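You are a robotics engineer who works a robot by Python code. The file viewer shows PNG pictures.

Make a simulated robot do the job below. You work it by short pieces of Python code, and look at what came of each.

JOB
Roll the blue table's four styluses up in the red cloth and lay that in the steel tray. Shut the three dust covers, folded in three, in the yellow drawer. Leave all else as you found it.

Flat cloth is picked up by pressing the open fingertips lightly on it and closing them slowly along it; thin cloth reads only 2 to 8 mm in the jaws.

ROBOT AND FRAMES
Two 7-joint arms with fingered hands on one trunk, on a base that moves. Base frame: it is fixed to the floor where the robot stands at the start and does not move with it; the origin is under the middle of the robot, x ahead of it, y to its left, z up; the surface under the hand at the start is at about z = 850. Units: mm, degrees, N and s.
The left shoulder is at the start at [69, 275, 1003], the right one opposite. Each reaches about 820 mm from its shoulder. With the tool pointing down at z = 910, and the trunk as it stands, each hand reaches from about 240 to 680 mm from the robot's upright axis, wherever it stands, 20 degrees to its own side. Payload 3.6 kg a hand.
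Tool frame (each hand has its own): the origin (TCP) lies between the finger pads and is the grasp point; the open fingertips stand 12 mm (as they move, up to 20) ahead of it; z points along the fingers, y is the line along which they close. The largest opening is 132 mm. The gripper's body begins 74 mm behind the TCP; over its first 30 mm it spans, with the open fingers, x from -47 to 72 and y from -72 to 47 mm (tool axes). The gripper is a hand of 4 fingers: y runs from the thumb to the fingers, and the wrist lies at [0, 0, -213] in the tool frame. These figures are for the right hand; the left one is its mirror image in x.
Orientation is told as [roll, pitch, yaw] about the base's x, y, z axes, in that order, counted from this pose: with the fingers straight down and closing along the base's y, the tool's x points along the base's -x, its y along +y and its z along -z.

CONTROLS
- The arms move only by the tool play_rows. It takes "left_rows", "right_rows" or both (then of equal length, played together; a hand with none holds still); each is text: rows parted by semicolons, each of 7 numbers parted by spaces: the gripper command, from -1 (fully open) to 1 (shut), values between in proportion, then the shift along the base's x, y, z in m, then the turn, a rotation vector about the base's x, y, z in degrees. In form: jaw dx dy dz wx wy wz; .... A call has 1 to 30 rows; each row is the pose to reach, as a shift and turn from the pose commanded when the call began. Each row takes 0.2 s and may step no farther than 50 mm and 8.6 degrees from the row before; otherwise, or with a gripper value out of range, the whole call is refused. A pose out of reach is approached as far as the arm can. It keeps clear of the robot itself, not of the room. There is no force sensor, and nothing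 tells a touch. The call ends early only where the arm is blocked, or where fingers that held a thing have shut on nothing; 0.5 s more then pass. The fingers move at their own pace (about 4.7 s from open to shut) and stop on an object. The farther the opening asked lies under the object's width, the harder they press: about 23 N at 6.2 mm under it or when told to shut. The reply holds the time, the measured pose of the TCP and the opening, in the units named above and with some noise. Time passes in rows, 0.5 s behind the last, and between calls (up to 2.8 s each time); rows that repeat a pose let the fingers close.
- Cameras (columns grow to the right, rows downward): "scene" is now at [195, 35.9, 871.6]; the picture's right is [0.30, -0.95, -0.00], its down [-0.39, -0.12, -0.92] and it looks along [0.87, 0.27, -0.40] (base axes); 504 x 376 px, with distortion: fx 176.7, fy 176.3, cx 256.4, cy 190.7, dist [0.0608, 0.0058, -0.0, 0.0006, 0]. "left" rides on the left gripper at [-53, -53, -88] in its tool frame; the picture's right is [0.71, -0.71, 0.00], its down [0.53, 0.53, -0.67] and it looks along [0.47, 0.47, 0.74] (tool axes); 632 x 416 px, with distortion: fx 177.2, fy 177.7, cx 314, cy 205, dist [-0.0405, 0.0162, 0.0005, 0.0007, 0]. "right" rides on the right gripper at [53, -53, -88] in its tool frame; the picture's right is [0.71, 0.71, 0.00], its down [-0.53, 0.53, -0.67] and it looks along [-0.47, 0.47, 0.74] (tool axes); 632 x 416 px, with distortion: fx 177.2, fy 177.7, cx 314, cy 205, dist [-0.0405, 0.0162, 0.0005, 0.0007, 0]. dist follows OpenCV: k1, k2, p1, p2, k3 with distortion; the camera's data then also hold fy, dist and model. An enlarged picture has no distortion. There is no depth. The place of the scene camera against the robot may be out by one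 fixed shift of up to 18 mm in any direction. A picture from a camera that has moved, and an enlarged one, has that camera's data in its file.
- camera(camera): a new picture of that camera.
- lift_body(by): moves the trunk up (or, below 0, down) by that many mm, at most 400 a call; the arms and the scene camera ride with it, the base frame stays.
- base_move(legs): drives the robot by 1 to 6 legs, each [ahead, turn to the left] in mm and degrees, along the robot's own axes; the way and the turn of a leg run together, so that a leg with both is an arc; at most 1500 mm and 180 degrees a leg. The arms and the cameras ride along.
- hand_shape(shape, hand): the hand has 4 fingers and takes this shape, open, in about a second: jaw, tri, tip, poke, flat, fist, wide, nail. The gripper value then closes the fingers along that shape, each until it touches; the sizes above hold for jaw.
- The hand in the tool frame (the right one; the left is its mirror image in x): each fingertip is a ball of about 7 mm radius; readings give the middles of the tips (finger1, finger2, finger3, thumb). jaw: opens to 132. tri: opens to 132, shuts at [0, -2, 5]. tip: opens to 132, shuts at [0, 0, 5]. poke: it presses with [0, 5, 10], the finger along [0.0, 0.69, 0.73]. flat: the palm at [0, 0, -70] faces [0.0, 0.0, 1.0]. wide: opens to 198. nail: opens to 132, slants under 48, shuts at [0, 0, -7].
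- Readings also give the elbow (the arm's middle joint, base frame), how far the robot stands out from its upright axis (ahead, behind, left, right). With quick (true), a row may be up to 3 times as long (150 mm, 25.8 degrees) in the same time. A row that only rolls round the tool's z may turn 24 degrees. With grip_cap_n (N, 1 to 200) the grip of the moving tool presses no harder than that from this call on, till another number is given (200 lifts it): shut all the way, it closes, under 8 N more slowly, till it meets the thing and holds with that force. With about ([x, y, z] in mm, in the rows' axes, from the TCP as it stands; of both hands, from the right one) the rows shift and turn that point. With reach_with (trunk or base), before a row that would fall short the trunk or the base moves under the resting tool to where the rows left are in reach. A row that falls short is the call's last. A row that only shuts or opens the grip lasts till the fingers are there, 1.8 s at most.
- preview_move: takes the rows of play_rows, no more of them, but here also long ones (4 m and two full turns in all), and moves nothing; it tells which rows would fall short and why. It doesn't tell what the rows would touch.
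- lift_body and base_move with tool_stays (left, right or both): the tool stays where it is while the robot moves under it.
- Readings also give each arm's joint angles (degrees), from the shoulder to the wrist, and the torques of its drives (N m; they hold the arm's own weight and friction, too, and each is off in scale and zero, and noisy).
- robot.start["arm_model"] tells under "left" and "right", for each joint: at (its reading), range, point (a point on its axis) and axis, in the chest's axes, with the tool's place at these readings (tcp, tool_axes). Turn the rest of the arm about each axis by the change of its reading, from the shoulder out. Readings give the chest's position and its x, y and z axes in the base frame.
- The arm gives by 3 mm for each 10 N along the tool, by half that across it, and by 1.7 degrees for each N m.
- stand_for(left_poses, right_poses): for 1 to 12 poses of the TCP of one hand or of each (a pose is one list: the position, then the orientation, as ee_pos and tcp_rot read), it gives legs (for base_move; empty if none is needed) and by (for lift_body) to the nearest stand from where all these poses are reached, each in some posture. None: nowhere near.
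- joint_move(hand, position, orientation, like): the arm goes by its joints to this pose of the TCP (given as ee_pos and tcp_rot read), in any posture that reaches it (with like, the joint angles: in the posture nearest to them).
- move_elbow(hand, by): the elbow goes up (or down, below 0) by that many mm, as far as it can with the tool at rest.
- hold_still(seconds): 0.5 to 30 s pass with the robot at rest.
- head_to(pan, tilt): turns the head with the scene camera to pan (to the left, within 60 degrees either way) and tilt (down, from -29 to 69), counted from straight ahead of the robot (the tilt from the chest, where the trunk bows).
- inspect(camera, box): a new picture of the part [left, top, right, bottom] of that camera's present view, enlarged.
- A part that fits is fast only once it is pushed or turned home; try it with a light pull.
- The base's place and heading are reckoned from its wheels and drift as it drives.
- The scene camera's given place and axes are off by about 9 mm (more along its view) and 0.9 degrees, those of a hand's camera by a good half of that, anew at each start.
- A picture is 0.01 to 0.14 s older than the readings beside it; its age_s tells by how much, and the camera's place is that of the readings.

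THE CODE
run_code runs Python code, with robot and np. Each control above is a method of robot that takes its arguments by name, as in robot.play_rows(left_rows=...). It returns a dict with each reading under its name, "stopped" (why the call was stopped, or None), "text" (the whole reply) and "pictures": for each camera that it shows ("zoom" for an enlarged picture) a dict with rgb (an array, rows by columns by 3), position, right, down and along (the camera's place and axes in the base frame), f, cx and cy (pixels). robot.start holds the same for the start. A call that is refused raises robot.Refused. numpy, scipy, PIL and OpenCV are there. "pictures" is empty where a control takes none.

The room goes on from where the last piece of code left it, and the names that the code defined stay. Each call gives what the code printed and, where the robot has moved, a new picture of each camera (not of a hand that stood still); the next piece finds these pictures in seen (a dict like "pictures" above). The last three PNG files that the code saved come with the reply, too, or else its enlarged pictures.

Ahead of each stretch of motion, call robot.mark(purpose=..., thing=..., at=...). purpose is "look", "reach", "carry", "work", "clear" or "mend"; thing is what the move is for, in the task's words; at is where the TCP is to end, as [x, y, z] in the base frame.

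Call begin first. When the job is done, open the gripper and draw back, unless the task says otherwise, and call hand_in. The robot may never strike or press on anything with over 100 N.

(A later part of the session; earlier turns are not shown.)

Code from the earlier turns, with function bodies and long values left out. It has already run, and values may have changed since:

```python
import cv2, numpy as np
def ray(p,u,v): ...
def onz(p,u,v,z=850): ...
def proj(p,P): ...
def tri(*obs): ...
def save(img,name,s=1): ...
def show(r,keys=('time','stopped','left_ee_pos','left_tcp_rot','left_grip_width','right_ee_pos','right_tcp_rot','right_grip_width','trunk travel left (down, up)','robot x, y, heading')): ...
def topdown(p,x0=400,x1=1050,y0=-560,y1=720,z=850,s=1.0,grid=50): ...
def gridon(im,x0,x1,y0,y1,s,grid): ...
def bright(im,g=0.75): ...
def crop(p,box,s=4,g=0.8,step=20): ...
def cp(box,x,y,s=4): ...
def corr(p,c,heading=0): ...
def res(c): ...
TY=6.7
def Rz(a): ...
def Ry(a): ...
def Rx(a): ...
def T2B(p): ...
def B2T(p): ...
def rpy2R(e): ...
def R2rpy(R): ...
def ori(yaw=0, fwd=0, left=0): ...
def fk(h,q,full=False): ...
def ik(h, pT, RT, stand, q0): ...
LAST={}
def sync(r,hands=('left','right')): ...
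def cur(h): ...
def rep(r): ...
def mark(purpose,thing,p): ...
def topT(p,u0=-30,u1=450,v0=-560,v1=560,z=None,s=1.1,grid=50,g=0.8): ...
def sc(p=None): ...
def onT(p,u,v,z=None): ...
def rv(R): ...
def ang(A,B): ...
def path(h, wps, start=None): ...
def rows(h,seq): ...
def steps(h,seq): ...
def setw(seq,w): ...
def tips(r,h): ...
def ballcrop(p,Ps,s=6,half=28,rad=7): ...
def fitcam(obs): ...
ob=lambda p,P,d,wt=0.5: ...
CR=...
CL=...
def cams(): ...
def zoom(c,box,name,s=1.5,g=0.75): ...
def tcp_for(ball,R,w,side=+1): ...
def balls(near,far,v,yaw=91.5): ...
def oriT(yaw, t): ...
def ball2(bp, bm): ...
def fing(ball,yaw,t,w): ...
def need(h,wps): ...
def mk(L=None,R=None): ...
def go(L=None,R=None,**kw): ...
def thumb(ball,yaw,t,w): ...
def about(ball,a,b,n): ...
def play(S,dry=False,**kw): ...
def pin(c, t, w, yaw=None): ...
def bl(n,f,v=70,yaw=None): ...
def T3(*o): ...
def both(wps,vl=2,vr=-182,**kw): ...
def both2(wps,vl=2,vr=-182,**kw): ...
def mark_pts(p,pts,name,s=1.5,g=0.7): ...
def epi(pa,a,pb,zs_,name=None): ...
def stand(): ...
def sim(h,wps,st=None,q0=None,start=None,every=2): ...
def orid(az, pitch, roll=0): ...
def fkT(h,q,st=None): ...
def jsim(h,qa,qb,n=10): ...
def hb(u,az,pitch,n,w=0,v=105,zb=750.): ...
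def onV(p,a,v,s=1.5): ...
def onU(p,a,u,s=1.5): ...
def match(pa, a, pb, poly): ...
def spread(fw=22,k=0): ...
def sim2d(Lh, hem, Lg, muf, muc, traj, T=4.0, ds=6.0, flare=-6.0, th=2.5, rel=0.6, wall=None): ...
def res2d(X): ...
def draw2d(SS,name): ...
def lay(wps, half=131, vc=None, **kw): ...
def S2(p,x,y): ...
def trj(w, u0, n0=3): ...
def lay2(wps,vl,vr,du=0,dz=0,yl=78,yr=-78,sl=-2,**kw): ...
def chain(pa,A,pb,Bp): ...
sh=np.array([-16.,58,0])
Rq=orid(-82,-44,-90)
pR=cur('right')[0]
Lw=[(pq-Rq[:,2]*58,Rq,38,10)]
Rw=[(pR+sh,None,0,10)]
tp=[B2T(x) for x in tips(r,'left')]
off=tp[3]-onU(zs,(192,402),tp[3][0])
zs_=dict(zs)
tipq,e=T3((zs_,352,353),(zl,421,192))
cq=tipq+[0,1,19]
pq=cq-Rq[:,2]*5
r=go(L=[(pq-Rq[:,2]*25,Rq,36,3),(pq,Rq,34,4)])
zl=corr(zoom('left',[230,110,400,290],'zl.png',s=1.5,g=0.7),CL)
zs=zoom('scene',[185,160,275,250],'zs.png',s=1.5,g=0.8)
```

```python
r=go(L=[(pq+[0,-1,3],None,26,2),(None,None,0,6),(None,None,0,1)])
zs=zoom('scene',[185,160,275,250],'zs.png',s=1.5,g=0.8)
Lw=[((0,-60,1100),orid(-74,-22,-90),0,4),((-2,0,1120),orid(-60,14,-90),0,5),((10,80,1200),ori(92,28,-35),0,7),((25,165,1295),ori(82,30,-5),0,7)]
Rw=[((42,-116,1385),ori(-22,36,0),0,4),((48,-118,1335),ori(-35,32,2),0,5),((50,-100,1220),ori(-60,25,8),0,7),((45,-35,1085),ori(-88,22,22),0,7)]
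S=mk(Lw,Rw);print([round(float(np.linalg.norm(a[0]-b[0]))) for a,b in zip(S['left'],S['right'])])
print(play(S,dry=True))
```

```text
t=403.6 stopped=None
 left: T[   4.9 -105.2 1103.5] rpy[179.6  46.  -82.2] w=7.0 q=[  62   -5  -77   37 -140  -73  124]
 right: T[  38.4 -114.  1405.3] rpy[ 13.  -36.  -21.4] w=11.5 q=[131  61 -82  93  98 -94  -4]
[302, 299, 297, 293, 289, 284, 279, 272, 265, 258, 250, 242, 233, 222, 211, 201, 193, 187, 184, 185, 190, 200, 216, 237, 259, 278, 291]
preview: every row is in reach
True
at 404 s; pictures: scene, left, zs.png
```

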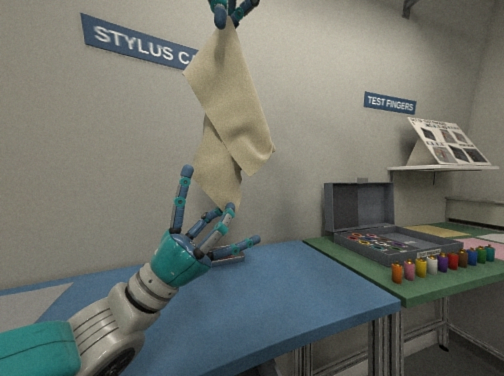

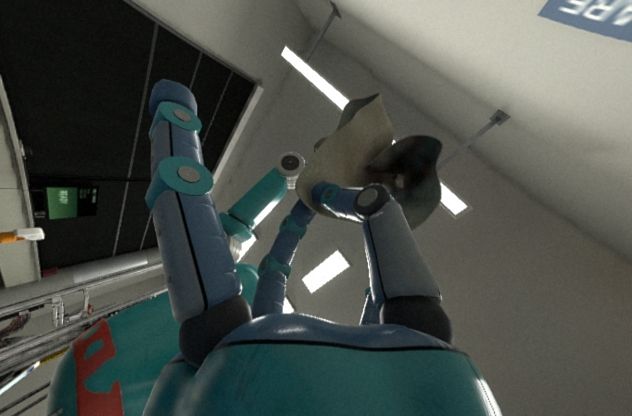

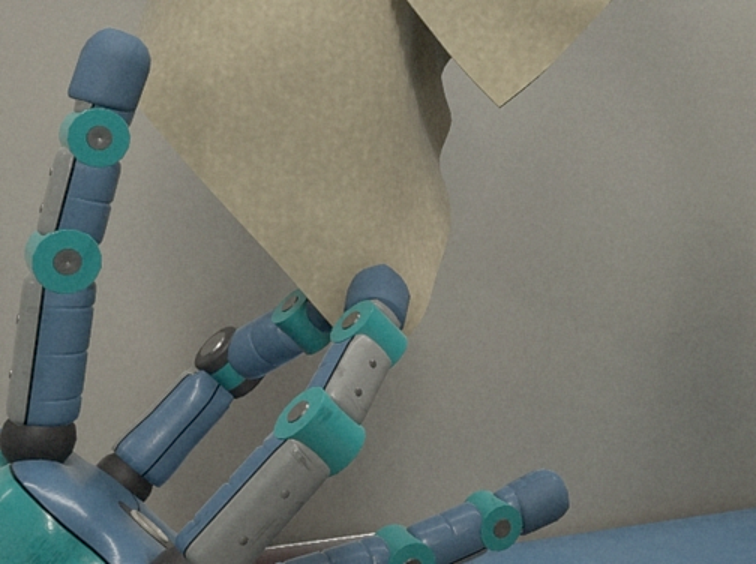

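```python
Lw[2]=((10,100,1200),ori(92,28,-35),0,7);Rw[2]=((50,-118,1220),ori(-60,25,8),0,7)
S=mk(Lw,Rw);print(min(round(float(np.linalg.norm(a[0]-b[0]))) for a,b in zip(S['left'],S['right'])))
mark('carry','beige dust cover',(25,165,1295))
r=play(S)
if not r['bad']:
    mark('reach','beige dust cover, second corner',(20,100,1050))
    Rw=[(None,None,26,4),((25,-60,1085),ori(-90,24,45),36,5)]
    r=go(R=Rw)
    r=robot.head_to(pan=12,tilt=5);LAST.update(r)
    p=sc()
    c=cams();save(bright(c['right']['rgb'],0.8),'r.png',1.5)
    zs=zoom('scene',[150,60,360,330],'zs.png',s=1.5,g=0.8)
```

```text
214
t=409.5 stopped=None
 left: T[  24.   164.5 1295.5] rpy[-30.3   0.1  80.3] w=6.1 q=[114  49 -73  91 -84  82  50]
 right: T[  44.1  -34.3 1085.5] rpy[ 23.8  19.8 -79.5] w=11.5 q=[ 97  58 -90 112  82 -51  84]
t=412.5 stopped=None
 left: T[  24.1  165.  1295.8] rpy[-30.3   0.2  80.3] w=6.1 q=[114  49 -73  91 -84  82  50]
 right: T[  23.7  -59.1 1085.8] rpy[ 32.1  40.2 -67.8] w=35.2 q=[ 85  73 -87 121  84 -25  70]
at 415 s; pictures: scene, right, left, r.png, zs.png
```

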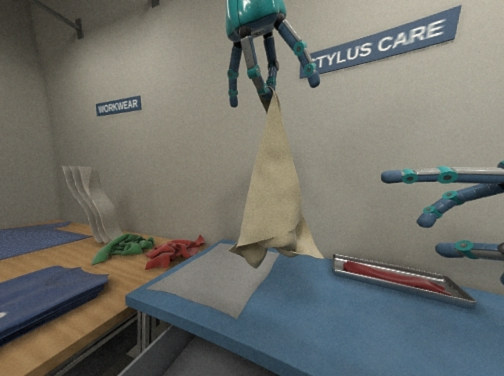

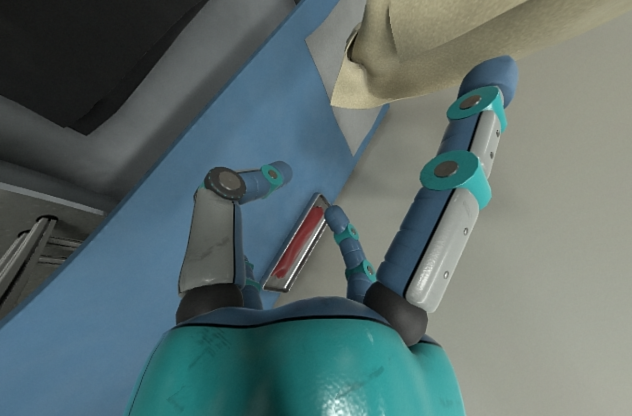

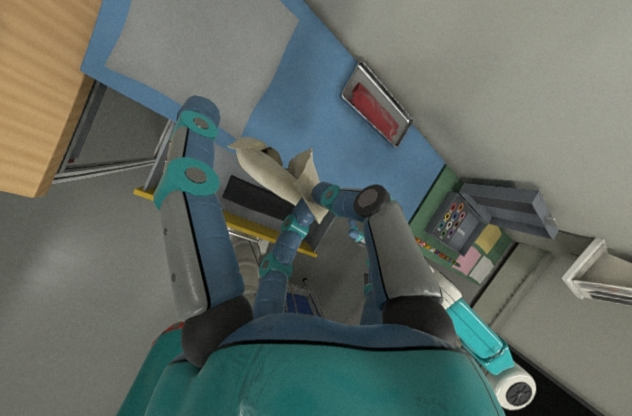

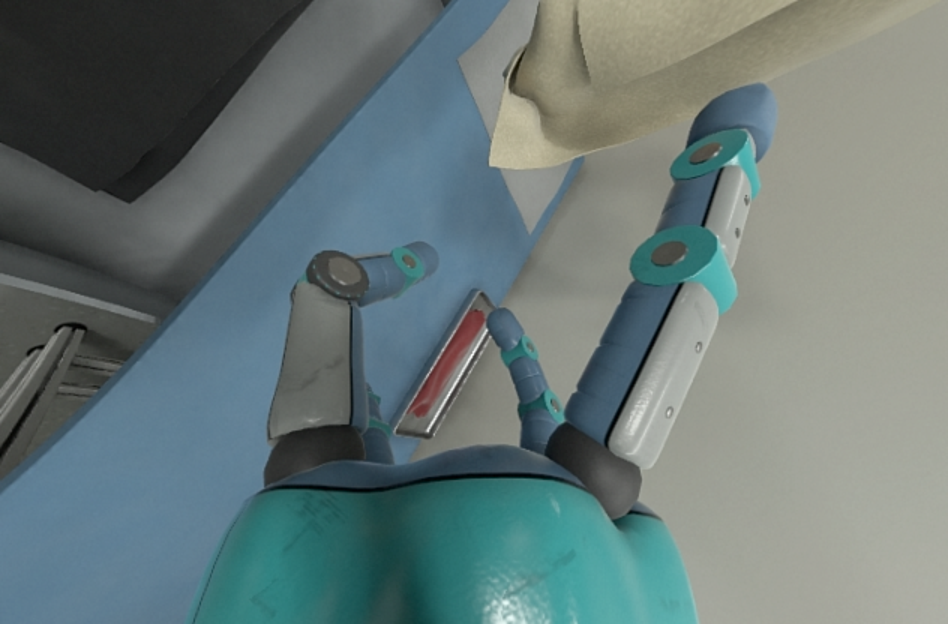

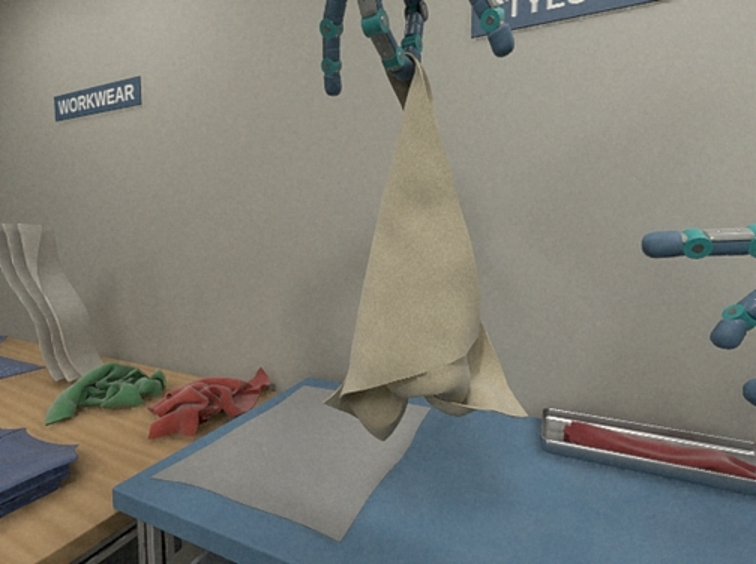

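```python
zs=zoom('scene',[220,205,335,280],'zs.png',s=1.5,g=0.8)
zr=corr(zoom('right',[300,0,480,130],'zr.png',s=1.5,g=0.9),CR)
zl=corr(zoom('left',[215,120,345,230],'zl.png',s=1.5,g=0.9),CL)
```

```text
at 418 s; pictures: zs.png, zr.png, zl.png
```

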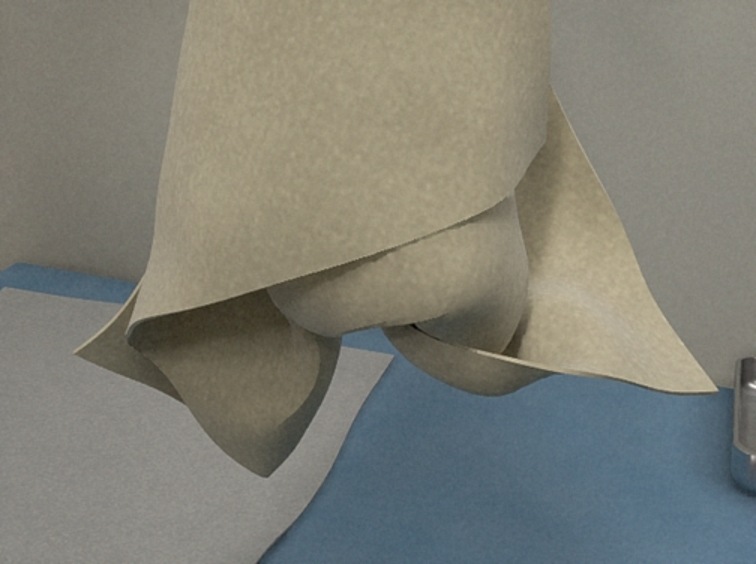

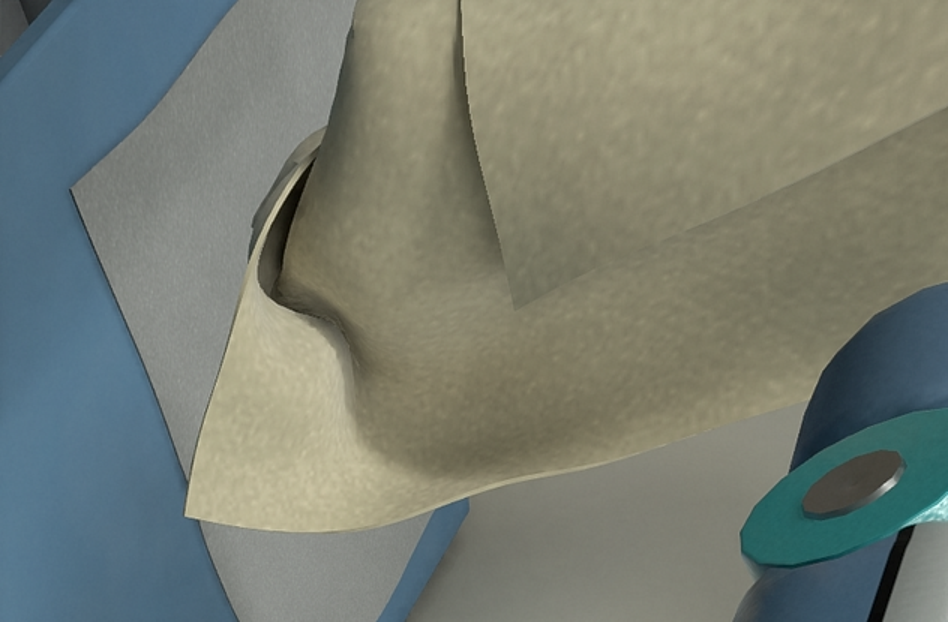

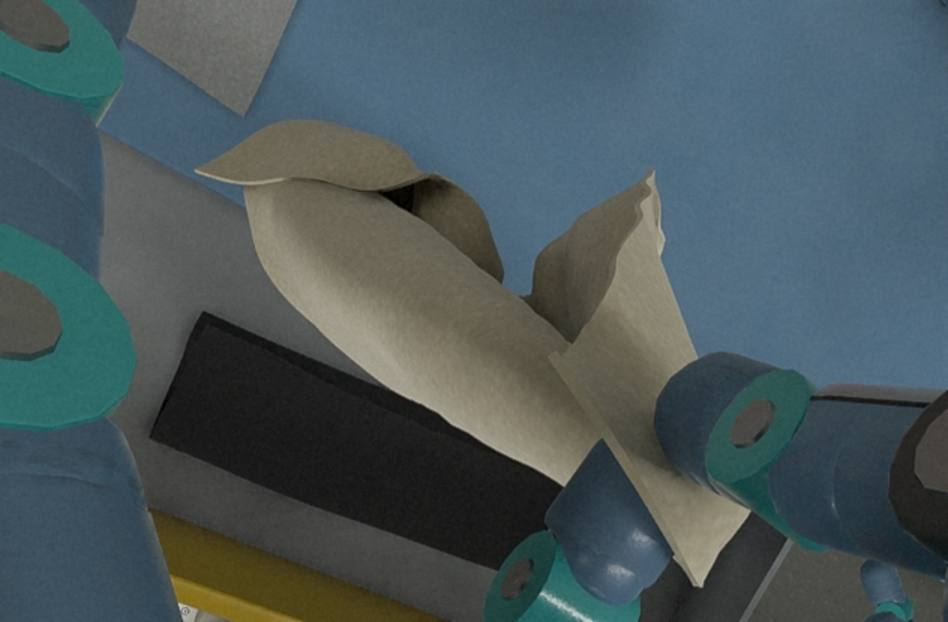

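```python
print('c4',T3((zs,548,143),(zr,517,308)),'c3',T3((zs,718,390),(zr,186,516)),T3((zs,718,390),(zl,653,170)),'c2',T3((zs,75,353),(zl,195,173)))
lo=[(517,308),(500,235),(478,140),(465,70),(460,0)]
for a in[(535,160),(515,190),(490,207),(450,225)]: print('lower',a,match(zs,a,zr,lo))
up=[(517,308),(600,270),(700,225),(820,167),(947,108)]
for a in[(550,100),(551,50),(551,5)]: print('upper',a,match(zs,a,zr,up))
zs1=zoom('scene',[265,180,325,250],'zs1.png',s=1.5,g=0.8)
zr1=corr(zoom('right',[360,20,440,90],'zr1.png',s=1.5,g=1.1),CR)
```

```text
c4 (array([  36.7,  100.4, 1078.5]), 2.3) c3 (array([  45.6,   57.2, 1016.2]), 3.2) (array([104.4,  66.3, 982.8]), 12.0) c2 (array([  12.3,  230.7, 1004.9]), 0.9)
lower (535, 160) (array([  13.8,   99.8, 1077.3]), 0.0)
lower (515, 190) (array([  -4.1,  101.6, 1074.3]), 0.0)
lower (490, 207) (array([  -7.9,  106.8, 1071.4]), 0.7)
lower (450, 225) (array([  -4.9,  116.9, 1065.8]), 1.6)
upper (550, 100) (array([  34.3,   99.4, 1088.4]), 0.1)
upper (551, 50) (array([  30.6,   99. , 1102.1]), 0.1)
upper (551, 5) (array([  27.4,   99. , 1114.2]), 0.1)
at 418 s; pictures: zs1.png, zr1.png
```

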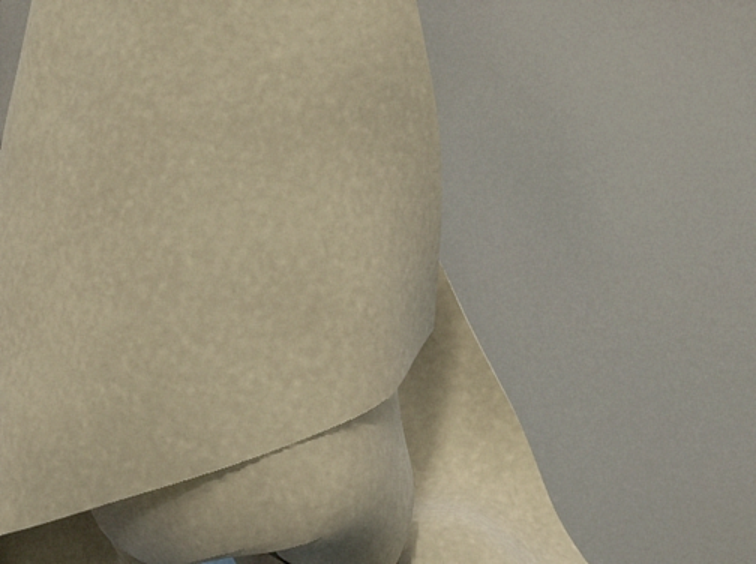

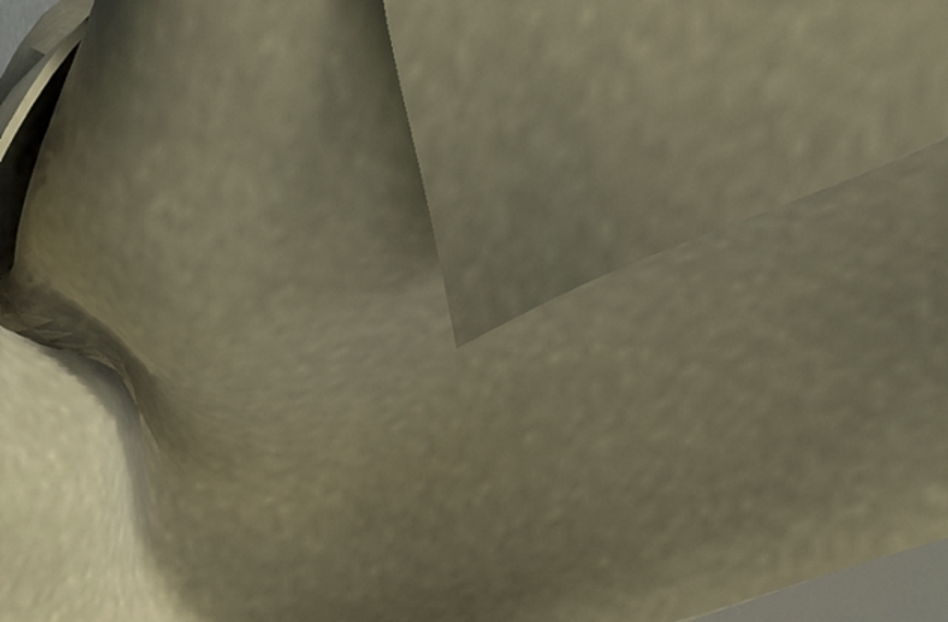

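```python
Lw=[((30,150,1297),ori(35,28,-3),0,6),((35,135,1300),ori(-12,26,0),0,7)]
for ro in (90,-90):
    R_=orid(70,15,ro);print(ro,'thumb',np.round(-R_[:,1],1))
Rw=[((-10,-55,1095),ori(-92,22,58),38,6),((-55,-20,1110),orid(68,14,-90),40,7)]
if go(L=Lw,R=Rw,dry=True):
    r=go(L=Lw,R=Rw)
    p=sc()
    c=cams()
    zr=corr(zoom('right',[230,60,450,280],'zr.png',s=1.5,g=0.9),CR)
    zs=zoom('scene',[215,150,375,300],'zs.png',s=1.5,g=0.8)
```

```text
90 thumb [ 0.9 -0.3 -0. ]
-90 thumb [-0.9  0.3  0. ]
preview: every row is in reach
t=422.0 stopped=None
 left: T[  34.8  134.6 1300.9] rpy[  5.9 -25.3 -13.4] w=6.1 q=[117  39 -73  79 -84  90 -45]
 right: T[ -56.4  -20.3 1110.3] rpy[  -0.3   76.1 -112.1] w=38.4 q=[ 37  63 -45 138  37 -28 125]
at 423 s; pictures: scene, right, left, zr.png, zs.png
```

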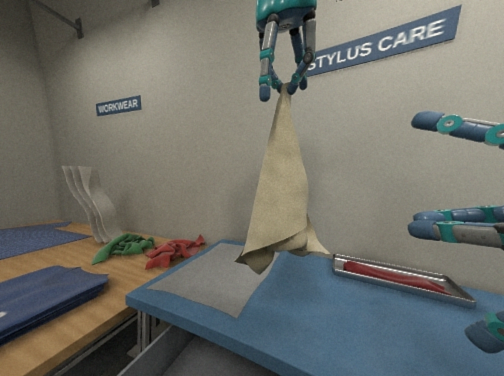

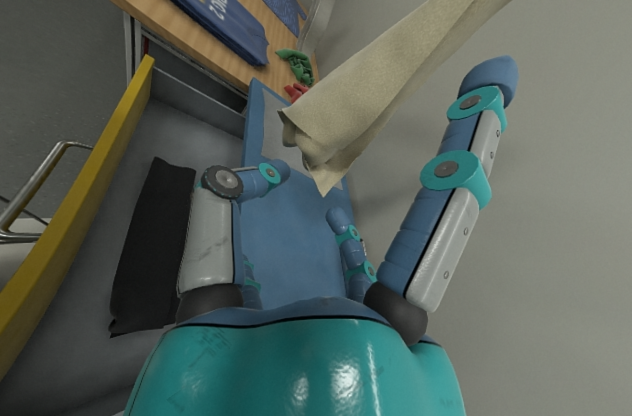

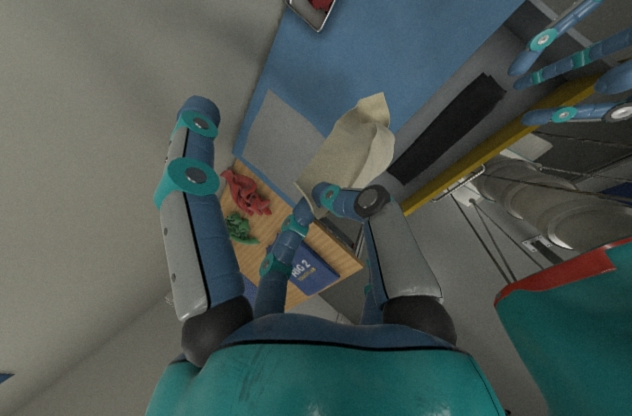

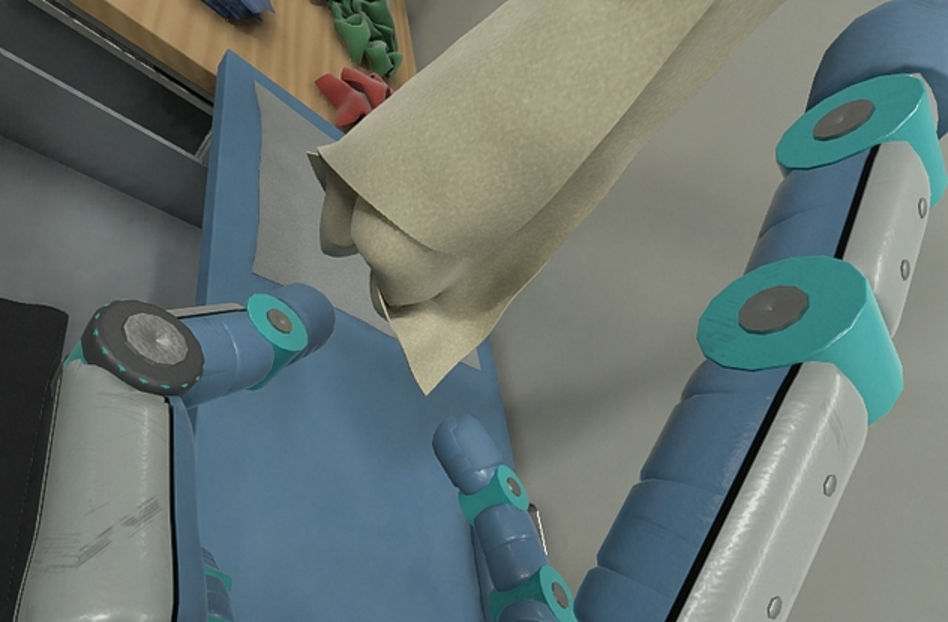

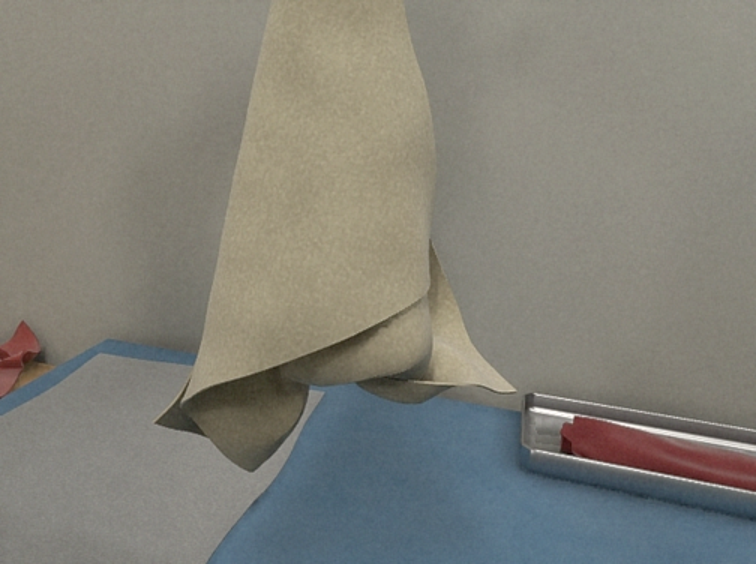

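```python
zs=zoom('scene',[200,60,380,290],'zs.png',s=1.5,g=0.8)
zl=corr(zoom('left',[270,70,430,240],'zl.png',s=1.5,g=0.9),CL)
zt=zoom('scene',[255,60,315,140],'zt.png',s=1.5,g=0.8)
```

```text
at 425 s; pictures: zs.png, zl.png, zt.png
```

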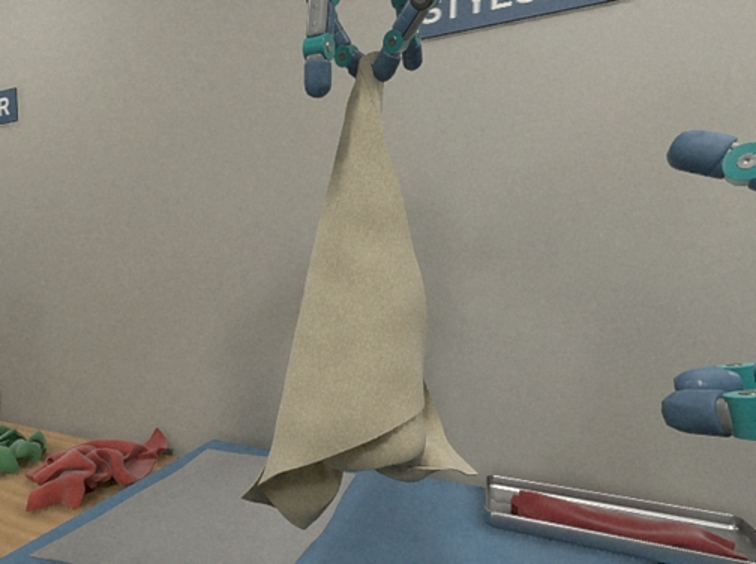

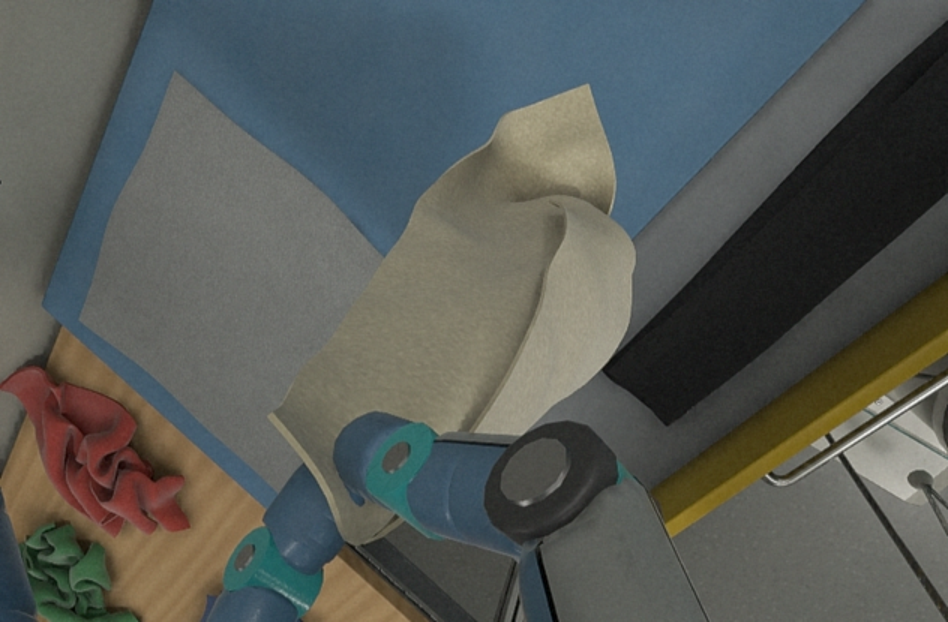

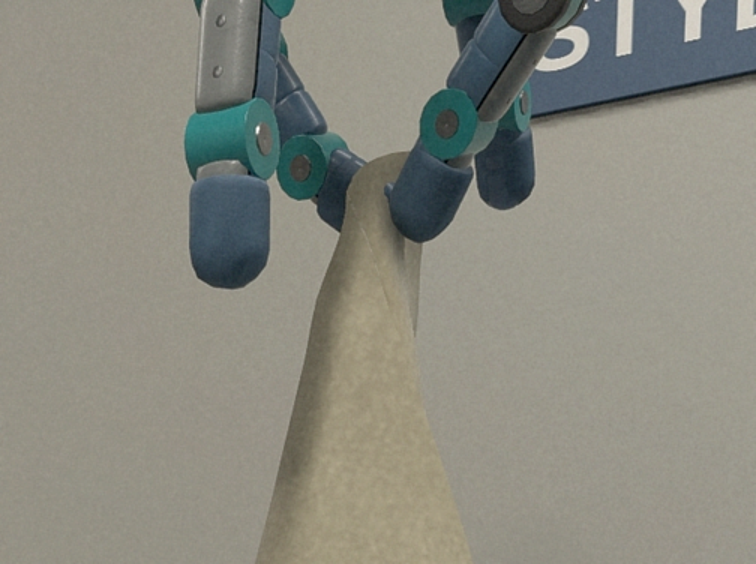

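```python
zr=corr(zoom('right',[285,90,395,205],'zr.png',s=1.5,g=1.1),CR)
zl2=corr(zoom('left',[335,85,405,175],'zl.png',s=1.5,g=1.1),CL)
```

```text
at 425 s; pictures: zr.png, zl.png
```

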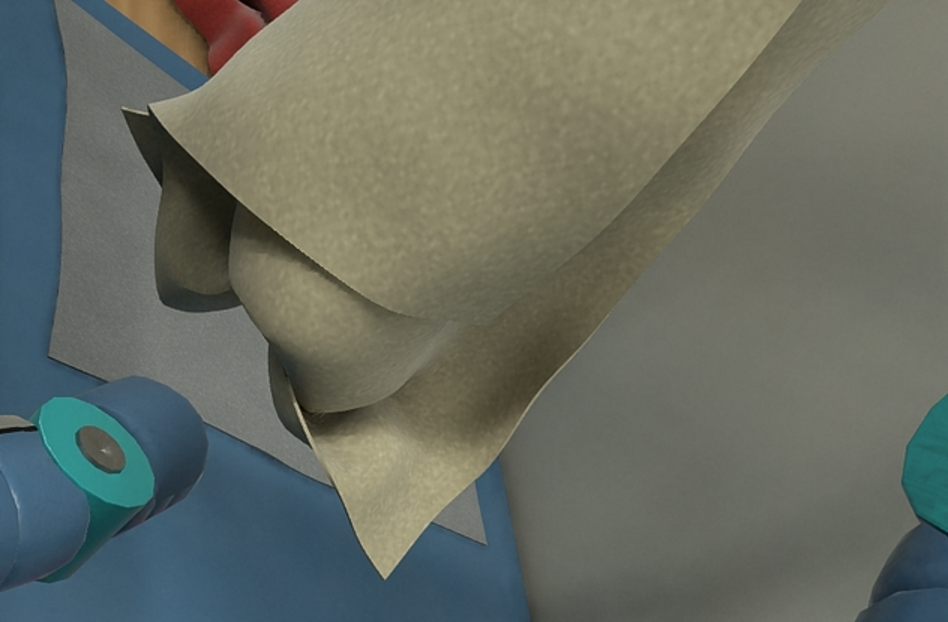

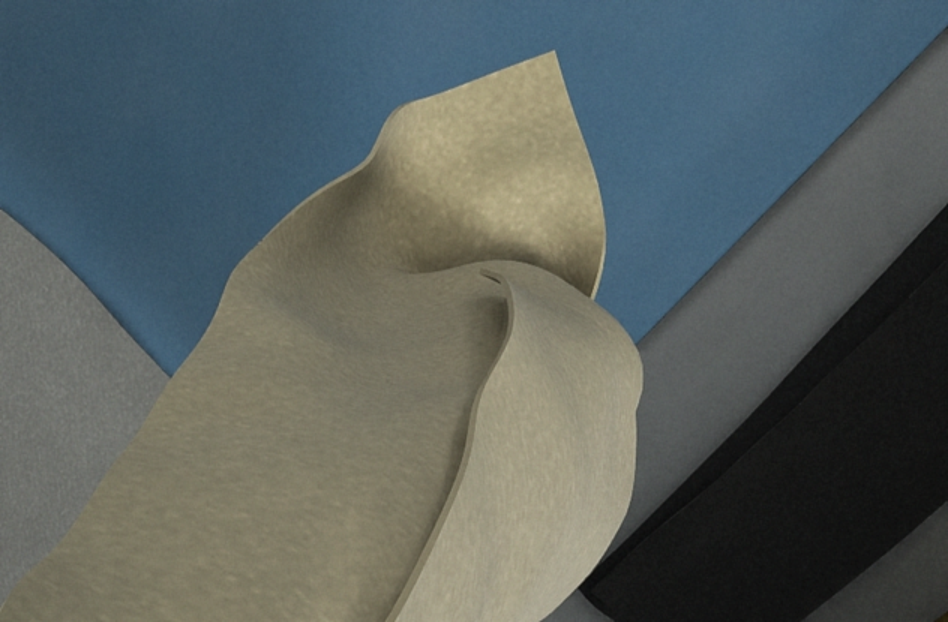

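```python
print('c3',T3((zr,385,580),(zl2,555,50)))
eb=[(555,50),(480,78),(405,103),(385,122),(368,160),(300,205),(235,270),(218,315)]
for a in[(410,550),(435,520),(465,492),(495,462),(520,420),(560,370),(620,295)]: print('b',a,match(zr,a,zl2,eb))
es=[(555,50),(572,100),(597,180),(606,240),(598,295)]
for a in[(365,548),(345,505),(325,465),(305,425),(290,385)]: print('s',a,match(zr,a,zl2,es))
print(LAST['right_joint angles'])
```

```text
c3 (array([  73.5,   56.3, 1014.9]), 3.1)
b (410, 550) (array([  97.7,   80.9, 1006. ]), 0.0)
b (435, 520) (array([  99.3,   87.7, 1017.5]), 0.0)
b (465, 492) (array([  97. ,   89.9, 1033.2]), 0.0)
b (495, 462) (array([  93.6,   92. , 1048.6]), 0.0)
b (520, 420) (array([  91.4,   99.4, 1061.8]), 0.0)
b (560, 370) (array([  93.3,  109.1, 1077.9]), 0.0)
b (620, 295) (array([  91.9,  119.7, 1102.4]), 0.1)
s (365, 548) (array([  56.9,   62.8, 1021. ]), 0.1)
s (345, 505) (array([  43.3,   70.1, 1027.5]), 0.0)
s (325, 465) (array([  32.9,   77.7, 1031.3]), 0.1)
s (305, 425) (array([  25.4,   87.4, 1032.6]), 0.1)
s (290, 385) (array([  21.4,   91.2, 1036.2]), 5.8)
[37.3, 62.7, -44.8, 138.0, 37.0, -27.8, 125.3]
at 425 s; pictures: none, as the robot has not moved
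```

```python
cq=np.array([72.,74,1017]);Rq=orid(78,10,0)
for ro in(8,-8): print(ro,np.round(-orid(78,10,ro)[:,1],2))
Rq=orid(78,10,6);pq=cq-Rq[:,2]*5
Rw=[((5,-15,1070),orid(74,12,-45),38,6),(pq-Rq[:,2]*48,Rq,36,7)]
if go(R=Rw+[(pq,Rq,34,4)],dry=True):
    r=go(R=Rw)
    p=sc()
    zr=corr(zoom('right',[230,100,400,280],'zr.png',s=1.5,g=0.9),CR)
    zs=zoom('scene',[270,205,390,295],'zs.png',s=1.5,g=0.8)
```

```text
8 [0.2 0.1 1. ]
-8 [-0.1  0.2  1. ]
preview: right hand would fall short: row 14, 15, 16, 17, 18, 19, 20, 21 (row 14: joint 7 at its end (1 is at the shoulder); short by 11.0 mm and 8.0 degrees; another posture of the arm reaches the last pose; with reach_with the robot looks for a place from which the rows are in reach)
at 425 s; pictures: scene
```

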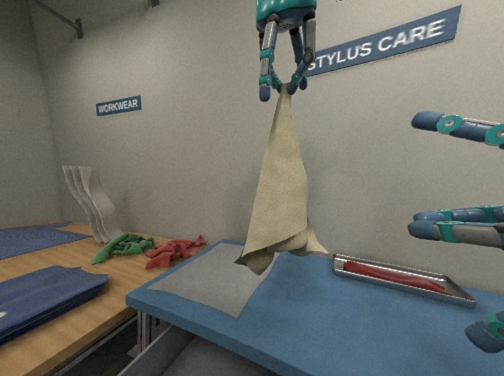

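```python
Rq=orid(78,10,-174);pq=cq-Rq[:,2]*5
Rw=[((5,-20,1070),orid(74,12,-132),38,6),(pq-Rq[:,2]*48,Rq,36,7)]
if go(R=Rw+[(pq,Rq,34,4)],dry=True):
    r=go(R=Rw)
    p=sc()
    zr=corr(zoom('right',[230,100,400,280],'zr.png',s=1.5,g=0.9),CR)
    zs=zoom('scene',[270,205,390,295],'zs.png',s=1.5,g=0.8)
```

```text
preview: every row is in reach
t=428.2 stopped=None
 left: T[  34.7  135.1 1300.5] rpy[  5.8 -25.3 -13.2] w=6.1 q=[117  39 -73  79 -84  89 -44]
 right: T[  59.9   23.  1026.4] rpy[ 79.7   5.9 -12.9] w=35.2 q=[ 58  53 -74  96   6  13  70]
at 428 s; pictures: scene, right, zr.png, zs.png
```

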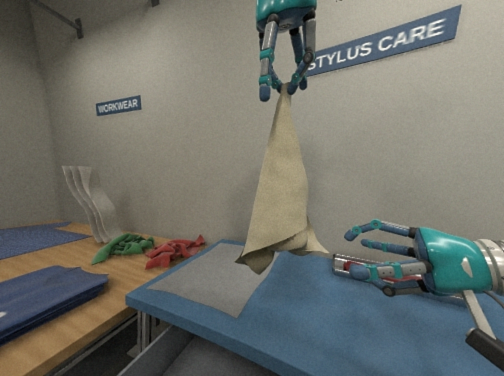

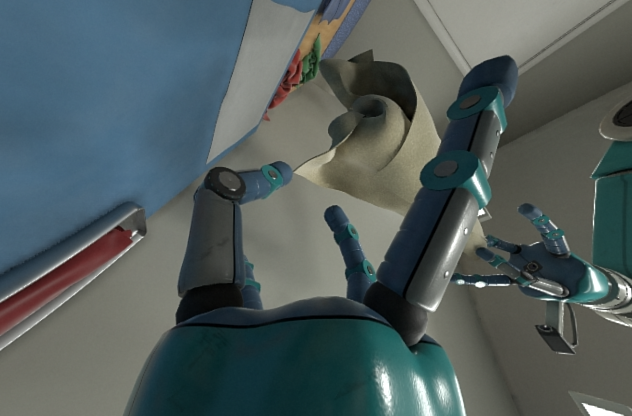

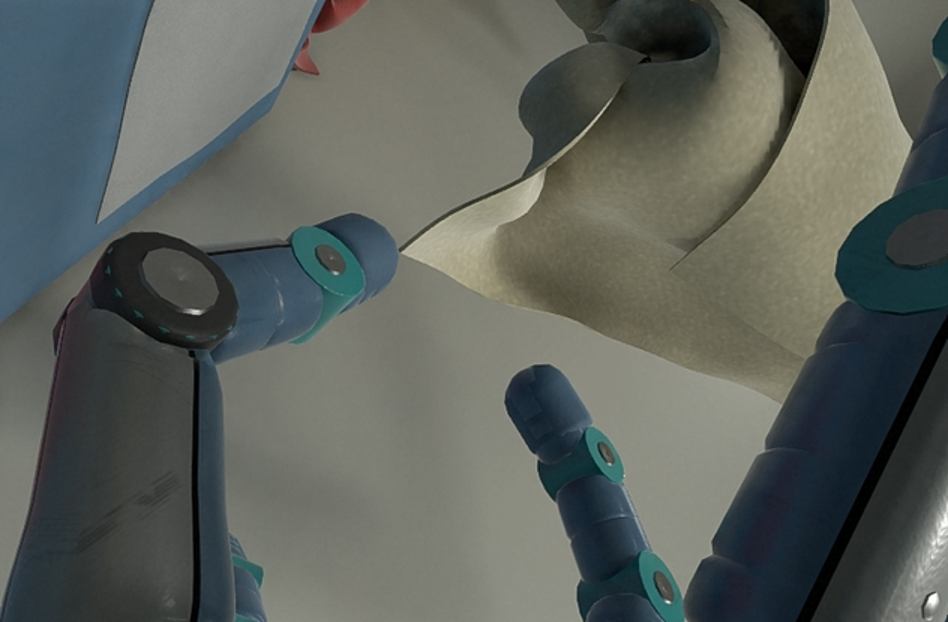

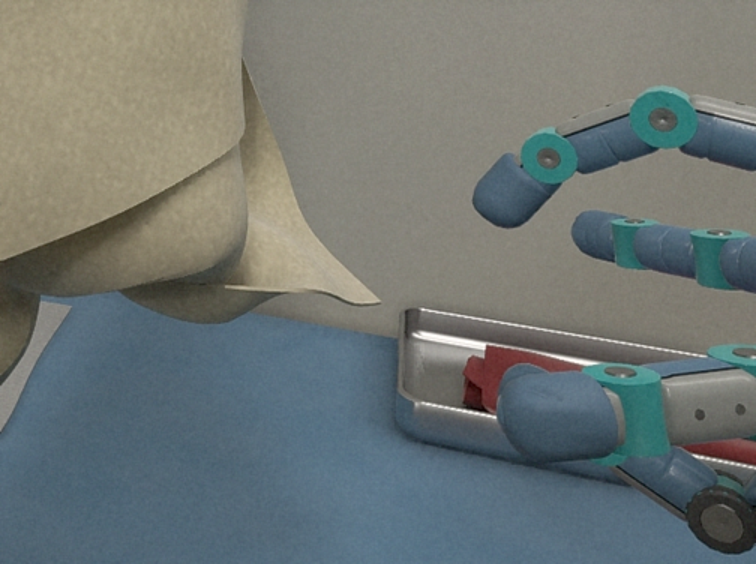

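```python
tp=[B2T(x) for x in tips(r,'right')];off=tp[1]-onU(zs,(505,198),tp[1][0]);print(off)
zs_=dict(zs);zs_['position']=np.array(zs['position'])+Rz(TY)@off
tipq,e=T3((zs_,382,302),(zr,400,250));print(tipq,e)
print([match(zs_,a,zr,[(400,250),(440,218),(480,198),(530,175),(580,137),(620,88)]) for a in[(350,302),(320,291),(280,291)]])
print([match(zs_,a,zr,[(400,250),(450,280),(500,302),(560,315),(640,348)]) for a in[(360,280),(335,255),(310,230)]])
```

```text
[ 0.   5.1 -0.9]
[  79.7   61.3 1008.2] 0.4
[(array([  68. ,   69.9, 1011.7]), 0.0), (array([  51.1,   77.5, 1020.3]), 0.0), (array([  35.4,   87.1, 1024.8]), 0.0)]
[(array([  83.9,   67.6, 1012.7]), 0.0), (array([  89.7,   75.3, 1017.1]), 0.1), (array([  95.7,   83.3, 1021.9]), 0.1)]
at 428 s; pictures: none, as the robot has not moved
```

```python
cq=np.array([76.,80,1018]);Rq=orid(80,4,-174);pq=cq-Rq[:,2]*5
r=go(R=[(pq-Rq[:,2]*22+[0,0,-3],Rq,32,3),(pq,Rq,28,4),(None,None,0,7),(None,None,0,1)])
zr=corr(zoom('right',[230,100,400,280],'zr.png',s=1.5,g=0.9),CR)
zs=zoom('scene',[270,205,390,295],'zs.png',s=1.5,g=0.8)
print(np.linalg.norm(cur('left')[0]-cur('right')[0]))
```

```text
t=432.3 stopped=None
 left: T[  34.9  135.2 1300.5] rpy[  5.8 -25.3 -13.2] w=6.1 q=[117  39 -73  79 -84  89 -44]
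 right: T[  73.7   75.3 1018.6] rpy[ 85.9   6.1 -10.2] w=11.2 q=[ 56  41 -70  84   6  19  66]
290.7362881829957
at 433 s; pictures: scene, right, zr.png, zs.png
```

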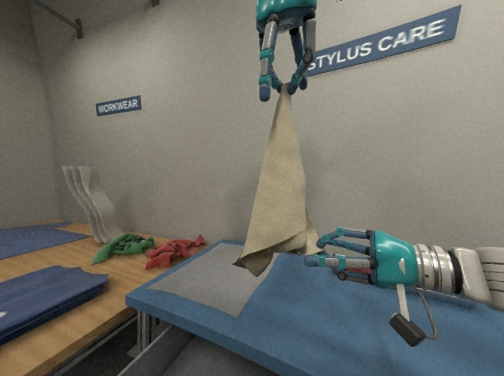

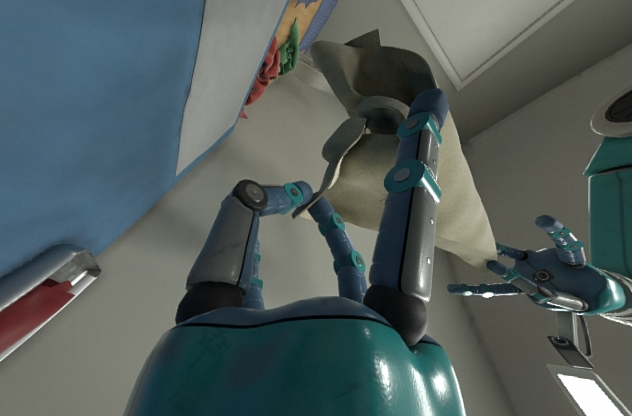

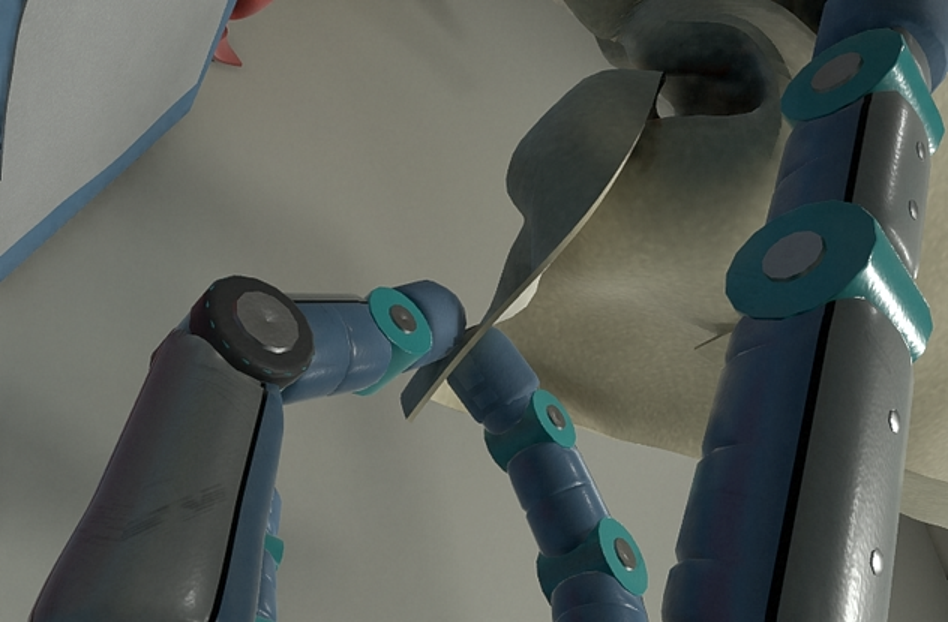

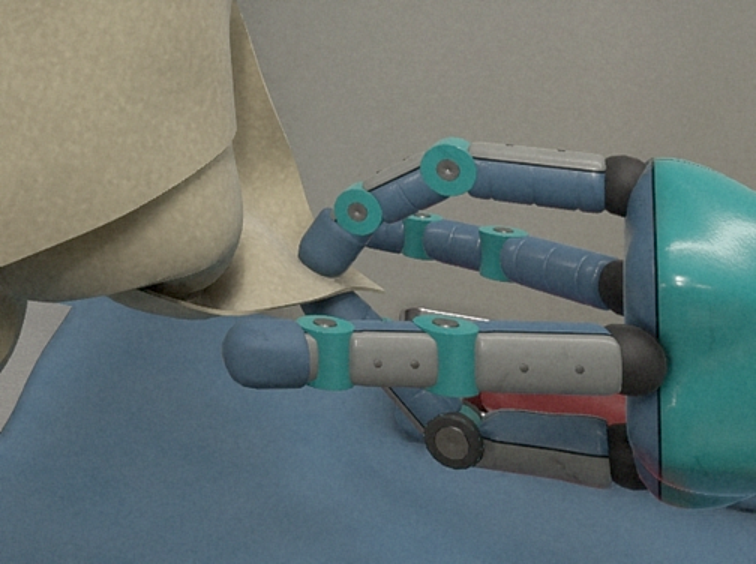

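```python
Lw=[((25,180,1265),ori(-8,20,-18),0,5),((10,216,1190),ori(-5,10,-42),0,7)]
Rw=[((45,-15,1070),orid(82,20,-176),0,5),((10,-80,1190),orid(84,45,-178),0,7)]
S=mk(Lw,Rw);print([round(float(np.linalg.norm(a[0]-b[0]))) for a,b in zip(S['left'],S['right'])])
if play(S,dry=True):
    mark('work','beige dust cover',(10,68,1190))
    r=play(S)
    r=robot.head_to(pan=-3,tilt=10);LAST.update(r)
    p=sc();save(bright(p['rgb'],0.8),'s.png',2)
    c=cams();save(bright(c['left']['rgb'],0.8),'l.png',1.5);save(bright(c['right']['rgb'],0.8),'r.png',1.5)
```

```text
[284, 279, 276, 277, 276, 274, 271, 271, 275, 282, 290, 296]
preview: every row is in reach
t=439.0 stopped=None
 left: T[   9.4  215.9 1190.4] rpy[-41.3 -13.   -3.8] w=6.1 q=[ 81  58 -57  87 -57  72 -63]
 right: T[   8.2  -78.4 1190.6] rpy[44.8  1.5 -7.3] w=9.3 q=[ 133   70 -132  111  -12   33  119]
at 440 s; pictures: scene, right, left, s.png, l.png, r.png
```

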